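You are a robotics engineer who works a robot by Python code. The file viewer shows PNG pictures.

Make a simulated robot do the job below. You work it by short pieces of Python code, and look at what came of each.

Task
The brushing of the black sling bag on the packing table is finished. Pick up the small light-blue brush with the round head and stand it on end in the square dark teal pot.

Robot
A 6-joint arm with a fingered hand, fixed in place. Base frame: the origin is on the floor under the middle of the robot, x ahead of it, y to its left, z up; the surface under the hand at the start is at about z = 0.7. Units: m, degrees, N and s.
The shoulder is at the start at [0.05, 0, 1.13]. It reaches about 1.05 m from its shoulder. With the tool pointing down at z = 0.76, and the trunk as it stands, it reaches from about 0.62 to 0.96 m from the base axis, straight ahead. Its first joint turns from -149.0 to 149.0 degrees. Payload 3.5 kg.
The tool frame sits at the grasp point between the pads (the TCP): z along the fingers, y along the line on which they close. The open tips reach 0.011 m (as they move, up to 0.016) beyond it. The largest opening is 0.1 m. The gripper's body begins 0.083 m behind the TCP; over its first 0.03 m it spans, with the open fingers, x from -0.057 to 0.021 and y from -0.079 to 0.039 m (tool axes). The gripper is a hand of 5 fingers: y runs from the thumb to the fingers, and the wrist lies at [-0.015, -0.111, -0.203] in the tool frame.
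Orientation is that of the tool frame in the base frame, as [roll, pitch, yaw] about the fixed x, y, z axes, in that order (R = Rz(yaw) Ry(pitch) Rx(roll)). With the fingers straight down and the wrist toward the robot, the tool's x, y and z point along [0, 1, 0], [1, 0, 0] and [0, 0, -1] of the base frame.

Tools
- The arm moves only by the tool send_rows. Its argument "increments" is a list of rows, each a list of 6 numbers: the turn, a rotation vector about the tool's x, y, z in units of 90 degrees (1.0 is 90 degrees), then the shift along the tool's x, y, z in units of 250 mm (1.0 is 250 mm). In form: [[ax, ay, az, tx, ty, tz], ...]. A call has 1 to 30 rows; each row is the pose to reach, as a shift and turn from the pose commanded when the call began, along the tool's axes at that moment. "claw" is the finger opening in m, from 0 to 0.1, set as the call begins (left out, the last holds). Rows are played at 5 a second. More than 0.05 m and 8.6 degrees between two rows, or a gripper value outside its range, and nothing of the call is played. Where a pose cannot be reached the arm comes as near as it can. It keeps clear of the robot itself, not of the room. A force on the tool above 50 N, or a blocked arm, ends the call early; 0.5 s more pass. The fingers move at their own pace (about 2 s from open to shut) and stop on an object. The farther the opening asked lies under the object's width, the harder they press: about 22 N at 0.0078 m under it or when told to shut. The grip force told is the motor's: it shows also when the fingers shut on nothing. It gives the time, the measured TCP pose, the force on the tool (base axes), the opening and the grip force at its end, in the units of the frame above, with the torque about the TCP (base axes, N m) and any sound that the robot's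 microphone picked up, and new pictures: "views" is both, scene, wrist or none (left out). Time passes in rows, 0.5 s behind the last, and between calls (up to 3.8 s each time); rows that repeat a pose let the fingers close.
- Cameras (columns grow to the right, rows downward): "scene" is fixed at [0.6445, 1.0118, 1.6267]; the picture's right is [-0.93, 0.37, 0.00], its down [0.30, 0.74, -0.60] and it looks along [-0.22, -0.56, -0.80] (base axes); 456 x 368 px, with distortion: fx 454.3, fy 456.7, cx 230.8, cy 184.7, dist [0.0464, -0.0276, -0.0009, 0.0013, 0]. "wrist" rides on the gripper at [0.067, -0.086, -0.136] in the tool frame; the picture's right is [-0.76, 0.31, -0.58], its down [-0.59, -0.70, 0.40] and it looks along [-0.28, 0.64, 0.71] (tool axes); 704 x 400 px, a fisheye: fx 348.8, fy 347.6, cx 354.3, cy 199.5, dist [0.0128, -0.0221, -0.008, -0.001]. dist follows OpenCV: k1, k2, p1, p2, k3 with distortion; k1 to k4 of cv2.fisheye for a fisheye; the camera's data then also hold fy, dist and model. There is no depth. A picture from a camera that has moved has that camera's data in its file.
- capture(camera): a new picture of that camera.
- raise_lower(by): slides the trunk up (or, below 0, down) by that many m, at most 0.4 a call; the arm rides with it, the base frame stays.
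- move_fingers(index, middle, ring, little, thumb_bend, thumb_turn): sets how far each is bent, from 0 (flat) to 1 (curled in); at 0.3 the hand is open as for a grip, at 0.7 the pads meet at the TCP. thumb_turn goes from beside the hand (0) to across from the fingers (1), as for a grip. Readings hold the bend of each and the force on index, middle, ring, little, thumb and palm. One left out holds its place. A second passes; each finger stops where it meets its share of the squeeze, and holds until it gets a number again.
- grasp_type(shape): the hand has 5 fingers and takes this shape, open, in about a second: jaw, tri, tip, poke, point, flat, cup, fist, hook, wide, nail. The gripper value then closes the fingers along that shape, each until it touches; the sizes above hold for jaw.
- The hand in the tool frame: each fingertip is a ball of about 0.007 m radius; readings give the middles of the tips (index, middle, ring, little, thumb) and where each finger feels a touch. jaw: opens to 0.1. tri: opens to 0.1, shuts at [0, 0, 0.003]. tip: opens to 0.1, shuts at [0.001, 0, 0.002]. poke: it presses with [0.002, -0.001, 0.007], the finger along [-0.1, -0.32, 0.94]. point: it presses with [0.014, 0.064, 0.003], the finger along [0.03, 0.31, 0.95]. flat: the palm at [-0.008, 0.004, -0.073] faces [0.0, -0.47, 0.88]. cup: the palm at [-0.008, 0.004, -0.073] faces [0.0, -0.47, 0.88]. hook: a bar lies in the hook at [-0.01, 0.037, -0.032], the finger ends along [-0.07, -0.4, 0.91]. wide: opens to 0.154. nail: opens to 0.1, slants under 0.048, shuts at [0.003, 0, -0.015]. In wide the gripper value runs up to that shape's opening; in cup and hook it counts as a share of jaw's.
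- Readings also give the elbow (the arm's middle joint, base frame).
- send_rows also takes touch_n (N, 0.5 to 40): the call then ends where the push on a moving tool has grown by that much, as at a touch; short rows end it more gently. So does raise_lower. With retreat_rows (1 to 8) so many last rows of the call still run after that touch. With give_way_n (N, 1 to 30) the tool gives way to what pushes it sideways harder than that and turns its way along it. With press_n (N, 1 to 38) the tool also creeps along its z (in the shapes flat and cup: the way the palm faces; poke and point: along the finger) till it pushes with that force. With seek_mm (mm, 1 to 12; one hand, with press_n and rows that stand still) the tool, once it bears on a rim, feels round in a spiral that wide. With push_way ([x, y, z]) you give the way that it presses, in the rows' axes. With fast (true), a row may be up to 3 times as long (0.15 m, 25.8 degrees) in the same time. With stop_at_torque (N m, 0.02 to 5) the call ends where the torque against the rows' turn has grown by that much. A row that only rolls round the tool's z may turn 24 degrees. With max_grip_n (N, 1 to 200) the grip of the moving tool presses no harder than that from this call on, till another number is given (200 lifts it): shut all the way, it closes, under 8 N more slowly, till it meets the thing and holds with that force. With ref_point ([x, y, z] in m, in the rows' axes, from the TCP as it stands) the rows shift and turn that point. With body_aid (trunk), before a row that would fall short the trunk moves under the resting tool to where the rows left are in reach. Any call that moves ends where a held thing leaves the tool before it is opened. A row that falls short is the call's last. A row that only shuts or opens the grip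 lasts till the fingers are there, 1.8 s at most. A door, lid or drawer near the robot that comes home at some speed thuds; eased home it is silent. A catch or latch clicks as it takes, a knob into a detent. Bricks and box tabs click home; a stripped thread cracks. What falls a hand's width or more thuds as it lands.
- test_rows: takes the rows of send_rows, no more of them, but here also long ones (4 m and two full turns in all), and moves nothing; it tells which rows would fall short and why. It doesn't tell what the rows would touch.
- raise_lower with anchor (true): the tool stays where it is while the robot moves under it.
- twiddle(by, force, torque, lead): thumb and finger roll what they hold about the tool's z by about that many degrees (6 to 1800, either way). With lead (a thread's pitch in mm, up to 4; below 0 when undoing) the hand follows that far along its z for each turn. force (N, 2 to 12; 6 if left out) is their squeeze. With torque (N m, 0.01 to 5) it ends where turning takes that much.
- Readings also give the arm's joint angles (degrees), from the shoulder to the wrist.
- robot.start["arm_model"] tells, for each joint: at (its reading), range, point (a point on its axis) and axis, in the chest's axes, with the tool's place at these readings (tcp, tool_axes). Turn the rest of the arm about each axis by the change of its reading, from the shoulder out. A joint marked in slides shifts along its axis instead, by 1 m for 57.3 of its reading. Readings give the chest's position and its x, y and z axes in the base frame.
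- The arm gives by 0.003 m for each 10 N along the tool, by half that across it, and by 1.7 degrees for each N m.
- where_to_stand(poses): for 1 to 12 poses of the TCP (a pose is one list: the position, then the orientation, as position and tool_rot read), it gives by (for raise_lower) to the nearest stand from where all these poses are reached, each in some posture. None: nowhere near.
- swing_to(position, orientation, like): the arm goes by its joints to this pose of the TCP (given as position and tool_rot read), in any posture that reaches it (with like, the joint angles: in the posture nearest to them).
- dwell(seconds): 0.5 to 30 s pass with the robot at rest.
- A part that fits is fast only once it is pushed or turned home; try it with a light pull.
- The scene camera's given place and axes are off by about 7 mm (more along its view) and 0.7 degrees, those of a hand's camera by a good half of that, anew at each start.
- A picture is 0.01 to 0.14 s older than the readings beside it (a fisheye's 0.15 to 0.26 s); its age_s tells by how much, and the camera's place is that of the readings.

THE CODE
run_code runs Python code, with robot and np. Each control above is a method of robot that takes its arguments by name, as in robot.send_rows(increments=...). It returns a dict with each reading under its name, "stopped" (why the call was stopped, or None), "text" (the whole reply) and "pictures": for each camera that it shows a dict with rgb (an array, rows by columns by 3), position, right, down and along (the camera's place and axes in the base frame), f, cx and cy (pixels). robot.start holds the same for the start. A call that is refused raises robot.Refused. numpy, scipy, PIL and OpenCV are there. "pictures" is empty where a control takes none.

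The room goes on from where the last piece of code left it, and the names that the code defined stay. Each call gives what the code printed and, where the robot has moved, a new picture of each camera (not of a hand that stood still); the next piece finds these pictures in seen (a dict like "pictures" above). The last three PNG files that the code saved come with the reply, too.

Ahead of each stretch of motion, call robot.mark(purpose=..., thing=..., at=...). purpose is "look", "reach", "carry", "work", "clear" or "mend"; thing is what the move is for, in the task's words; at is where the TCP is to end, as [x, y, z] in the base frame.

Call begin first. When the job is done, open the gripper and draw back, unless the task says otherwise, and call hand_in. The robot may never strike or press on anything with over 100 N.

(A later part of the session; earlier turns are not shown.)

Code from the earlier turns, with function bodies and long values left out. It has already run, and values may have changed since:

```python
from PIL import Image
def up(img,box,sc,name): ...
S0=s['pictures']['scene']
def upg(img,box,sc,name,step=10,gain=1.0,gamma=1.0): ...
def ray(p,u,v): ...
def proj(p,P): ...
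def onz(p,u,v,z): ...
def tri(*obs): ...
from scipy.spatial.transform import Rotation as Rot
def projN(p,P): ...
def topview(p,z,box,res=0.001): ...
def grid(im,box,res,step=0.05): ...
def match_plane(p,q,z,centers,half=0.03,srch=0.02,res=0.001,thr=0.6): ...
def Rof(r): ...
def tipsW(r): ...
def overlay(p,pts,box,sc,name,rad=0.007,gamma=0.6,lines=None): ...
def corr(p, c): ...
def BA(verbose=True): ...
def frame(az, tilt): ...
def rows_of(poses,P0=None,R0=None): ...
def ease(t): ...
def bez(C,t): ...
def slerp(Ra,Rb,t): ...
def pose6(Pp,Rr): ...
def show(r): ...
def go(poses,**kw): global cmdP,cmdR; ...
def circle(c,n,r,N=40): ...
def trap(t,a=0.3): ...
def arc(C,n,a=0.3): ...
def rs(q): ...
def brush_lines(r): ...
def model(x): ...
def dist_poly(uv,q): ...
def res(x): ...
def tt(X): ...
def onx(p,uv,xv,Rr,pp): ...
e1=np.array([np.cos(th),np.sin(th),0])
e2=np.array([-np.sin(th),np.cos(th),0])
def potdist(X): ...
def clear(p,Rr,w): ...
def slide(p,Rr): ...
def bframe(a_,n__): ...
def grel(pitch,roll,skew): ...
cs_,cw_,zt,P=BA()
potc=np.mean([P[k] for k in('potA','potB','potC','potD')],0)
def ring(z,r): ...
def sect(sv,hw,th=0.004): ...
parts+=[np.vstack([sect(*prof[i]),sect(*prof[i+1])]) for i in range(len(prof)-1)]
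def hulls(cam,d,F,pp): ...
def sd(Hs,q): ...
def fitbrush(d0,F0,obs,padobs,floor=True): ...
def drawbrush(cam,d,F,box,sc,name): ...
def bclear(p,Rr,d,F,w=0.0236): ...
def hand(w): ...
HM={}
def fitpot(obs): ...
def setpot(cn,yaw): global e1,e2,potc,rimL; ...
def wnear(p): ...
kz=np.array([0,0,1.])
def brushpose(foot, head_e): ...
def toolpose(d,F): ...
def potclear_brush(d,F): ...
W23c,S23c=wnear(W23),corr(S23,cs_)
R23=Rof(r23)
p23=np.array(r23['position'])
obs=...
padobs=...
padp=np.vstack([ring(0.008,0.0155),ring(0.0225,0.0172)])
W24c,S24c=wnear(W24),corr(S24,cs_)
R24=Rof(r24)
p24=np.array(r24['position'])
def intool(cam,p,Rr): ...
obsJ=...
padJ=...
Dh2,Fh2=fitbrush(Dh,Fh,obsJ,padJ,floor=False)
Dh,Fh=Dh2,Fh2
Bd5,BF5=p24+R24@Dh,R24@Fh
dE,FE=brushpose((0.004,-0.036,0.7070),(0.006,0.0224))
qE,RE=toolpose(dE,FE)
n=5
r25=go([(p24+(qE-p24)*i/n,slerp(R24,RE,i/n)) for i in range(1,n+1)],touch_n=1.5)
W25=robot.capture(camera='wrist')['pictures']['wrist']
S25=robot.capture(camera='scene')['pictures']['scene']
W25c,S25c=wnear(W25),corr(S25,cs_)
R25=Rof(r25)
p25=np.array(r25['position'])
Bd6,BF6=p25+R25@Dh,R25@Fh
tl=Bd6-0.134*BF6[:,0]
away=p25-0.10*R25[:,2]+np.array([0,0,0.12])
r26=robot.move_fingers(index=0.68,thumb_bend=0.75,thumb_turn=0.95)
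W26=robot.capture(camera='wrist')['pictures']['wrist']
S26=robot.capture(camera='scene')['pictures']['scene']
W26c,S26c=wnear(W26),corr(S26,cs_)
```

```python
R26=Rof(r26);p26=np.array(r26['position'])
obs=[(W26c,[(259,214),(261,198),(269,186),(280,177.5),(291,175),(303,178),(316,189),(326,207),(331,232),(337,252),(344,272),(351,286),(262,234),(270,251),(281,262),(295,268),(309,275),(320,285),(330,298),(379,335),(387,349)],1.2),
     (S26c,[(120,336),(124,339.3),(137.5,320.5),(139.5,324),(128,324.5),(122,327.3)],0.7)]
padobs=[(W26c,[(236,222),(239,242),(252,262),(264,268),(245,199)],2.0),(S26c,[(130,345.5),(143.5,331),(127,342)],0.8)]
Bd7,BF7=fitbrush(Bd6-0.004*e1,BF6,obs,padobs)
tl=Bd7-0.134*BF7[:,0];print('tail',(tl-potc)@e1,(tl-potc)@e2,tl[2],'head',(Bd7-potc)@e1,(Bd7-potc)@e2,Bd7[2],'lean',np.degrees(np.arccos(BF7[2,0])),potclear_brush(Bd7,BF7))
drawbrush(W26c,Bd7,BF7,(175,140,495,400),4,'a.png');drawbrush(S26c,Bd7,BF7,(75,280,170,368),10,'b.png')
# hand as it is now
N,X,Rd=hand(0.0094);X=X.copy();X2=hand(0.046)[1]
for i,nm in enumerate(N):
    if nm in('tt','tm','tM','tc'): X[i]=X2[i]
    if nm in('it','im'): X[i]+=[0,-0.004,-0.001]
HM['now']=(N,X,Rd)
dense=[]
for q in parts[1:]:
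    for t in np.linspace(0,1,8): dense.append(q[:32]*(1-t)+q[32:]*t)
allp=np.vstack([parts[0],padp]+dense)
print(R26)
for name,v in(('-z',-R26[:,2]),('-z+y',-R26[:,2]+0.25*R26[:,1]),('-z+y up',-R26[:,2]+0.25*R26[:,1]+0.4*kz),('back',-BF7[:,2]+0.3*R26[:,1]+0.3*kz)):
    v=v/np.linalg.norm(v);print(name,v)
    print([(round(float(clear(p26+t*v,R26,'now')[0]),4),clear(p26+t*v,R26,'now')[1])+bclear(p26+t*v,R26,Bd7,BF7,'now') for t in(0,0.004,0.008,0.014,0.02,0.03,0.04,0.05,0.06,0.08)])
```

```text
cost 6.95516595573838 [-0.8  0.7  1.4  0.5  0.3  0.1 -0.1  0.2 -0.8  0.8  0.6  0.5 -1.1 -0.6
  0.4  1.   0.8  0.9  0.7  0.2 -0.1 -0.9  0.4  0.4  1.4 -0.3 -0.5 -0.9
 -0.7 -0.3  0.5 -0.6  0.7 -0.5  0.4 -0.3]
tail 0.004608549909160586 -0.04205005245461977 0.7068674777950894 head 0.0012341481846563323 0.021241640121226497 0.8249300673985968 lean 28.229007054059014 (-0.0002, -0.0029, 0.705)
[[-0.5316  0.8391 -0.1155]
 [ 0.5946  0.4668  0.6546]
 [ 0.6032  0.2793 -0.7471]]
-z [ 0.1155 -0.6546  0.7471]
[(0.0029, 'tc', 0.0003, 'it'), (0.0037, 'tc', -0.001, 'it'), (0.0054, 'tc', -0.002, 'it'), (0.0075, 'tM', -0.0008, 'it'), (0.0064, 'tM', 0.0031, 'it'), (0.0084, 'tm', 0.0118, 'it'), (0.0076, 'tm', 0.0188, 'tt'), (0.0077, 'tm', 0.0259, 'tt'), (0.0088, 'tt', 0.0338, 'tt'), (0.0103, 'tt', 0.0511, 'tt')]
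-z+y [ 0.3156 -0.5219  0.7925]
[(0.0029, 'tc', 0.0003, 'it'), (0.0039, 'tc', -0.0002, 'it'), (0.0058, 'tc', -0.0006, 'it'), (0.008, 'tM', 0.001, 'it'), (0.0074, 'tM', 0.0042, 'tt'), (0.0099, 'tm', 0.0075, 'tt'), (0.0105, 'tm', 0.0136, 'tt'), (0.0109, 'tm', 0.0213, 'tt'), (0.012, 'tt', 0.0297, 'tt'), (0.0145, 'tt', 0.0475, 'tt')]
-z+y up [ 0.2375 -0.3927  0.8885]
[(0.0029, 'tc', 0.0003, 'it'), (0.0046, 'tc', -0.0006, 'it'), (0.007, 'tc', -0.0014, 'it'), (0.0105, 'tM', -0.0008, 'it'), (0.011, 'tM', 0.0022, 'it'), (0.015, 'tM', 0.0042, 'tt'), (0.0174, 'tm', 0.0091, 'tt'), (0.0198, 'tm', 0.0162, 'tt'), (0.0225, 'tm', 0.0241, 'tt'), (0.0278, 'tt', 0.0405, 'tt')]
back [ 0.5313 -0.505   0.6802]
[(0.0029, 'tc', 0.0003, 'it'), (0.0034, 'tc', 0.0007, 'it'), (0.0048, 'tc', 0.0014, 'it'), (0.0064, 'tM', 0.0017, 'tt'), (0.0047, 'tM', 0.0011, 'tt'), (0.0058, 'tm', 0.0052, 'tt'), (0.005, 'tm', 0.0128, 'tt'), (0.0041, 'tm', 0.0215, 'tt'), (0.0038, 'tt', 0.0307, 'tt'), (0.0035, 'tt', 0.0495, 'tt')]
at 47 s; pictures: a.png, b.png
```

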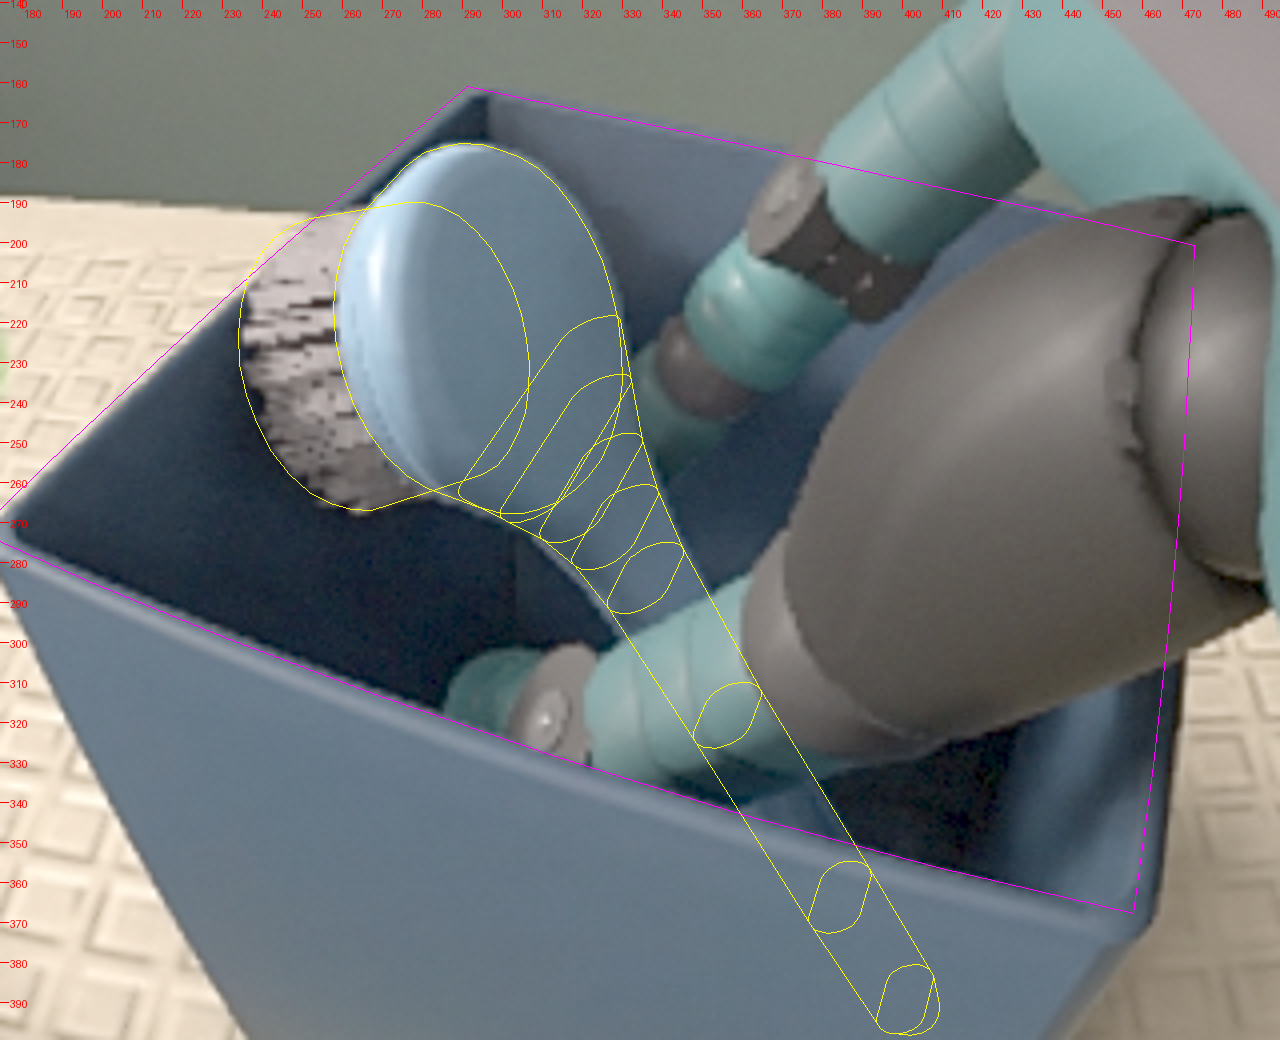

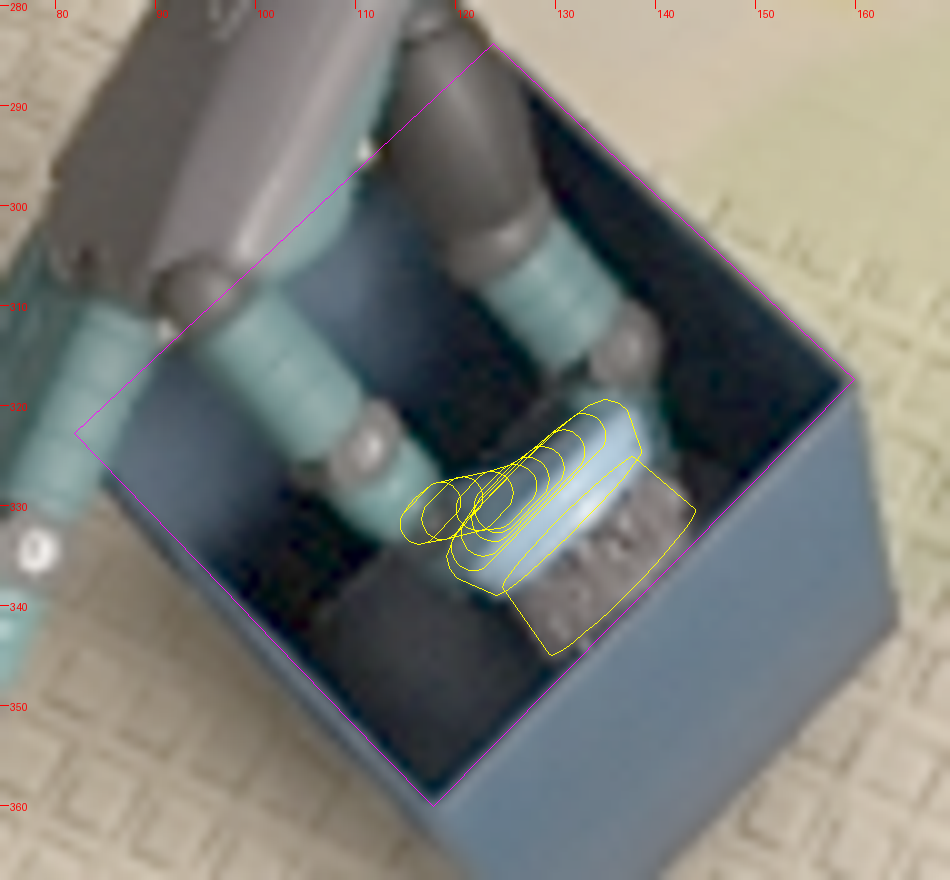

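```python
from scipy.spatial import cKDTree
from scipy.optimize import minimize
tree=cKDTree(Bd7+allp@BF7.T)
N,X,Rd=HM['now'];XR=X@R26.T
def both(q): return (potdist(q+XR)-Rd).min(),(tree.query(q+XR)[0]-Rd).min()
end=p26+np.array([0.0,-0.045,0.10])
def pth(x,ts): return [bez([p26,p26+x[:3],p26+x[3:6],p26+x[6:9],end],t) for t in ts]
ts=np.linspace(0.04,0.85,28)
def cost(x):
    c=np.array([both(q) for q in pth(x,ts)]);return np.log(np.exp(-c/0.001).sum())*0.001+0.004*np.linalg.norm(np.diff(np.vstack([np.zeros(3),x.reshape(3,3),end-p26]),2,axis=0))
x0=np.r_[0.014*R26[:,1],0.005*R26[:,1]-0.02*BF7[:,2],0.005*R26[:,1]-0.05*R26[:,2]]
o=minimize(cost,x0,method='Nelder-Mead',options=dict(maxfev=900,initial_simplex=np.vstack([x0,x0+0.005*np.eye(9)])))
print(o.x.reshape(3,3))
for q in pth(o.x,np.linspace(0,1,16)): print(q-p26,np.round(both(q),4))
```

```text
code61:11: RuntimeWarning: divide by zero encountered in log
  c=np.array([both(q) for q in pth(x,ts)]);return np.log(np.exp(-c/0.001).sum())*0.001+0.004*np.linalg.norm(np.diff(np.vstack([np.zeros(3),x.reshape(3,3),end-p26]),2,axis=0))
scipy/optimize/_optimize.py:869: RuntimeWarning: invalid value encountered in subtract
  np.max(np.abs(fsim[0] - fsim[1:])) <= fatol):
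[[ 0.5479 -2.3943  5.1513]
 [-0.2083 -2.8663  1.5323]
 [ 2.6181 -1.3892 -1.588 ]]
[0. 0. 0.] [0.0029 0.0003]
[ 0.1168 -0.5872  1.1507] [1.2189 1.2446]
[ 0.195  -1.0723  1.8982] [2.1085 2.1379]
[ 0.2594 -1.4566  2.3048] [2.6565 2.6901]
[ 0.3283 -1.7424  2.4307] [2.9244 2.9626]
[ 0.4133 -1.9329  2.3335] [2.972  3.0156]
[ 0.5195 -2.0326  2.0685] [2.8586 2.9078]
[ 0.6454 -2.0467  1.6887] [2.6426 2.6978]
[ 0.7828 -1.9815  1.2448] [2.3805 2.441 ]
[ 0.917  -1.8443  0.785 ] [2.1214 2.1696]
[ 1.0267 -1.6435  0.3552] [1.8881 1.9177]
[ 1.084  -1.3883 -0.0009] [1.6818 1.6928]
[ 1.0544 -1.089  -0.2422] [1.4346 1.4546]
[ 0.8968 -0.757  -0.3298] [1.0884 1.1314]
[ 0.5634 -0.4046 -0.2271] [0.6061 0.641 ]
[ 0.    -0.045  0.1  ] [0.0488 0.0644]
at 47 s; pictures: none, as the robot has not moved
```

```python
from scipy.special import logsumexp
ts=np.linspace(0.08,0.85,26)
def cost(x):
    c=np.array([both(q) for q in pth(x,ts)]);return 0.001*logsumexp(-c/0.001)+0.03*np.linalg.norm(x-x0)
o=minimize(cost,x0,method='Nelder-Mead',bounds=[(v-0.02,v+0.02) for v in x0],options=dict(maxfev=900,initial_simplex=np.vstack([x0,x0+0.004*np.eye(9)])))
print(o.x.reshape(3,3))
for q in pth(o.x,np.linspace(0,1,21)): print(q-p26,R26.T@(q-p26),np.round(both(q),4))
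```

```text
[[ 0.0132  0.0019  0.004 ]
 [ 0.     -0.0208  0.0156]
 [ 0.0114 -0.0338  0.0445]]
[0. 0. 0.] [0. 0. 0.] [0.0029 0.0003]
[0.0023 0.     0.0009] [-0.0006  0.0022 -0.0009] [0.0029 0.0019]
[ 0.0039 -0.0006  0.0021] [-0.0012  0.0036 -0.0024] [0.0031 0.0028]
[ 0.005  -0.0018  0.0036] [-0.0015  0.0044 -0.0044] [0.0036 0.003 ]
[ 0.0057 -0.0034  0.0054] [-0.0018  0.0047 -0.0069] [0.0047 0.0028]
[ 0.0061 -0.0054  0.0075] [-0.0019  0.0047 -0.0098] [0.0063 0.0026]
[ 0.0063 -0.0077  0.01  ] [-0.0019  0.0045 -0.0132] [0.0065 0.0029]
[ 0.0063 -0.0102  0.0129] [-0.0017  0.0042 -0.017 ] [0.0058 0.004 ]
[ 0.0063 -0.0129  0.0162] [-0.0013  0.0038 -0.0213] [0.0061 0.0061]
[ 0.0062 -0.0157  0.02  ] [-0.0006  0.0035 -0.0259] [0.0077 0.0085]
[ 0.0062 -0.0186  0.0242] [ 0.0003  0.0032 -0.031 ] [0.0094 0.0112]
[ 0.0061 -0.0215  0.029 ] [ 0.0015  0.0031 -0.0365] [0.0105 0.014 ]
[ 0.006  -0.0244  0.0343] [ 0.003   0.0032 -0.0423] [0.0102 0.0173]
[ 0.0059 -0.0273  0.0402] [ 0.0049  0.0034 -0.0486] [0.0114 0.021 ]
[ 0.0057 -0.0301  0.0468] [ 0.0073  0.0038 -0.0553] [0.0124 0.0255]
[ 0.0054 -0.0328  0.0539] [ 0.0101  0.0043 -0.0623] [0.0137 0.0304]
[ 0.005  -0.0354  0.0617] [ 0.0135  0.0049 -0.0698] [0.0171 0.0358]
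[ 0.0043 -0.0379  0.0702] [ 0.0174  0.0055 -0.0778] [0.0227 0.0418]
[ 0.0034 -0.0404  0.0793] [ 0.0221  0.0061 -0.0861] [0.0301 0.0485]
[ 0.002  -0.0427  0.0893] [ 0.0274  0.0066 -0.0949] [0.0388 0.056 ]
[ 0.    -0.045  0.1  ] [ 0.0336  0.0069 -0.1042] [0.0488 0.0644]
at 47 s; pictures: none, as the robot has not moved
```

```python
tsr=[0.06,0.13,0.21,0.30,0.40,0.51,0.63,0.76,0.89,1.0]
pathO=[(q,R26) for q in pth(o.x,tsr)]
cmdP,cmdR=p26.copy(),R26.copy()
fin=end+np.array([-0.06,-0.07,0.07])
robot.mark(purpose='clear',thing='small light-blue brush',at=[float(v) for v in fin])
r27=go(pathO)
if not r27['stopped']:
    n=7;p0=cmdP.copy()
    r28=go([(bez([p0,p0+[-0.005,-0.02,0.05],fin],np.sin(np.pi/2*i/n)),R26) for i in range(1,n+1)],claw=0.1)
```

```text
rows 10 max step 0.0234 0
clock: 49.3
position: [0.722, 0.6055, 0.8963]
tool_rot: [159.7, -36.9, 131.5]
force: [-0.6, -0.4, -0.5]
ft_torque: [0.01, 0.01, -0.01]
gripper_width: 0.0265
grip_force: 0.1
shape: fingers
bend: [0.68, 0.0, 0.01, 0.01, 0.08, 1.0]
finger forces: [0.0, 0.0, 0.0, 0.0, 0.0, 0.1]
fingertips: [[0.006, 0.0099, 0.0026], [-0.0116, 0.1025, -0.0219], [-0.0328, 0.0935, -0.0266], [-0.0523, 0.0725, -0.0386], [0.0046, -0.0323, 0.0064]]
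joint angles: [-33.9, 80.7, 0.0, 15.2, 55.8, -31.9, -22.8]
elbow: [0.5754, 0.3577, 1.027]
joints allow a turn about the tool's z of: [80.0, -50.0]
trunk travel left (down, up): [-0.625, 0.085]
chest position: [-0.0003, 0.0011, 1.1292]
chest axes: [[1.0, 0.0, 0.0006], [0.0, 1.0, -0.0016], [-0.0006, 0.0016, 1.0]]
rows 7 max step 0.0237 0
clock: 51.1
position: [0.6618, 0.5356, 0.9665]
tool_rot: [159.8, -37.2, 131.7]
force: [0.1, -0.1, 0.5]
ft_torque: [-0.01, 0.03, -0.01]
gripper_width: 0.099
grip_force: 0.1
shape: tri
bend: [0.3, 0.3, 0.94, 0.95, 0.31, 0.98]
finger forces: [0.1, 0.0, 0.0, 0.0, 0.1, 0.0]
fingertips: [[0.0073, 0.0552, 0.0004], [-0.0092, 0.0568, 0.0032], [-0.0242, -0.0169, -0.041], [-0.0341, -0.0157, -0.0477], [0.0001, -0.0574, 0.0026]]
joint angles: [-31.8, 85.4, 0.0, 9.7, 51.8, -36.4, -18.2]
elbow: [0.5136, 0.285, 1.0873]
joints allow a turn about the tool's z of: [140.0, -100.0]
trunk travel left (down, up): [-0.625, 0.085]
chest position: [0.0003, 0.0014, 1.1283]
chest axes: [[1.0, 0.0, 0.0006], [0.0, 1.0, -0.0015], [-0.0006, 0.0015, 1.0]]
at 51 s; pictures: scene, wrist
```

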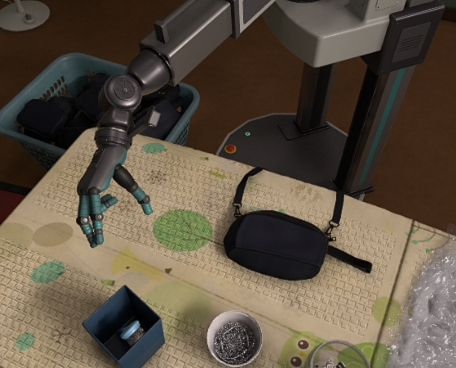

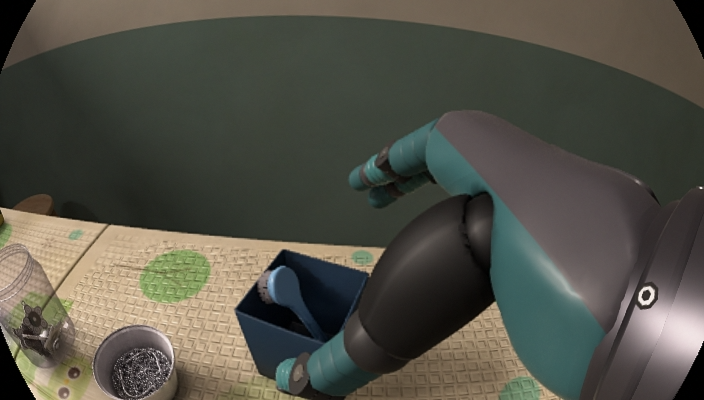

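```python
SF=seen['scene'];WF=seen['wrist']
drawbrush(corr(SF,cs_),Bd7,BF7,(75,280,170,368),10,'a.png')
drawbrush(wnear(WF),Bd7,BF7,(225,240,385,385),6,'b.png')
a_=SF['rgb'].astype(float);b_=S0['rgb'].astype(float)
df=np.clip(np.abs(a_-b_).max(2)*3,0,255).astype(np.uint8)
Image.fromarray(np.hstack([SF['rgb'],np.dstack([df]*3)])).resize((1596,644)).save('c.png')
```

```text
at 51 s; pictures: a.png, b.png, c.png
```

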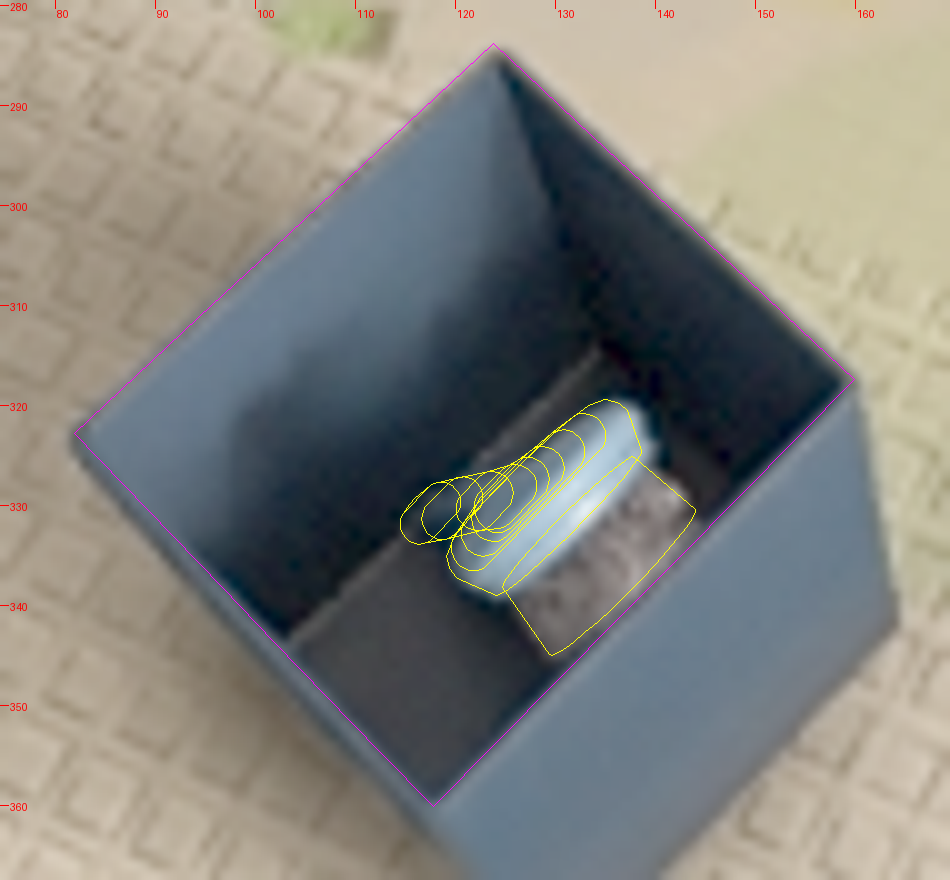

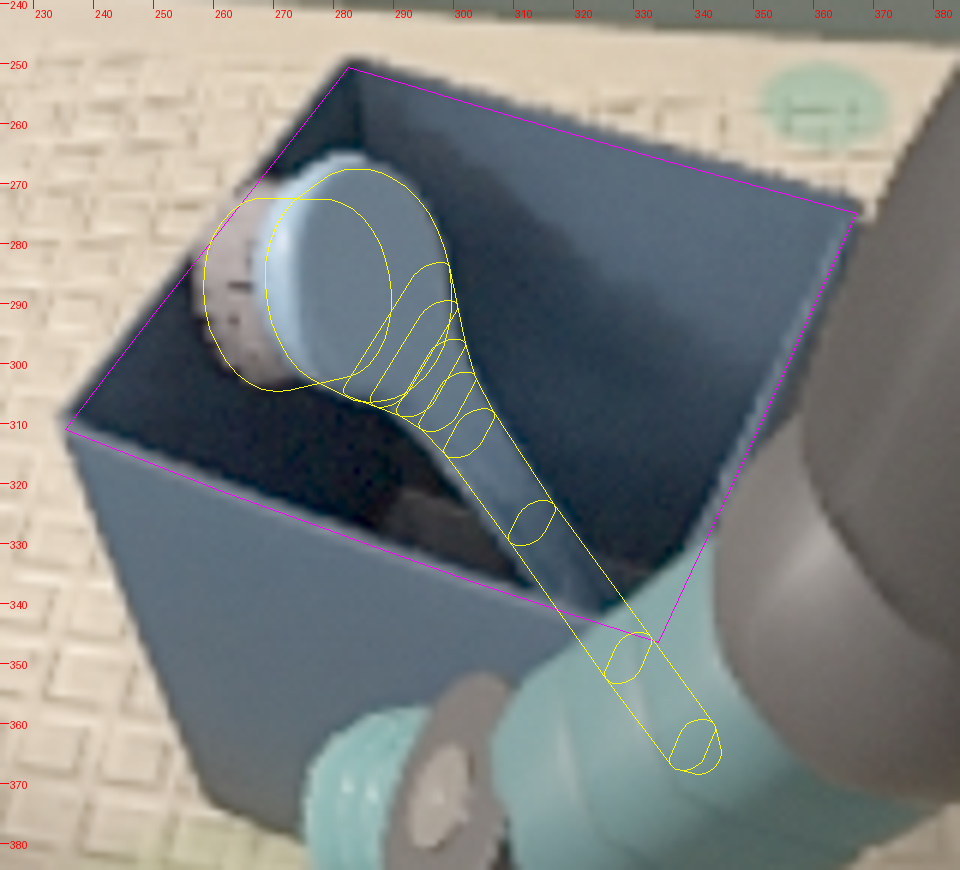

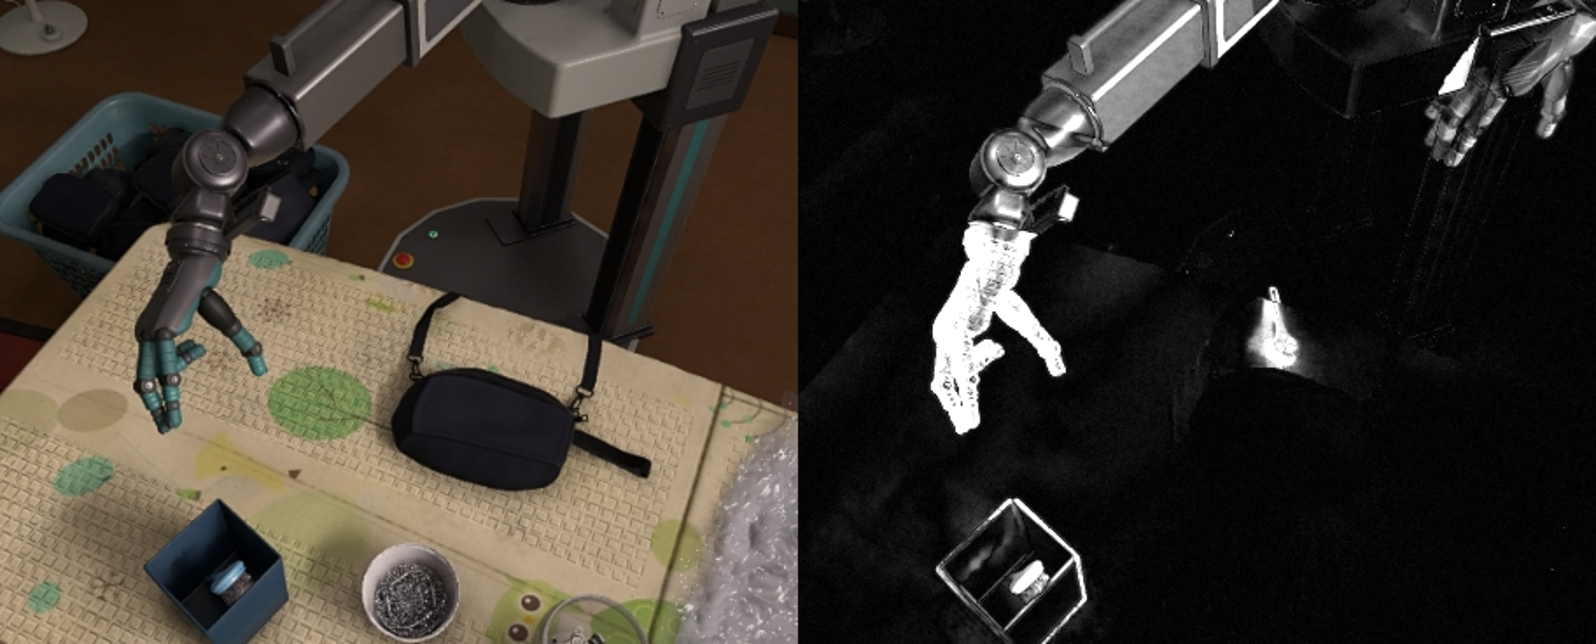

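Request:
hand_in()

```text
Handed in.
```

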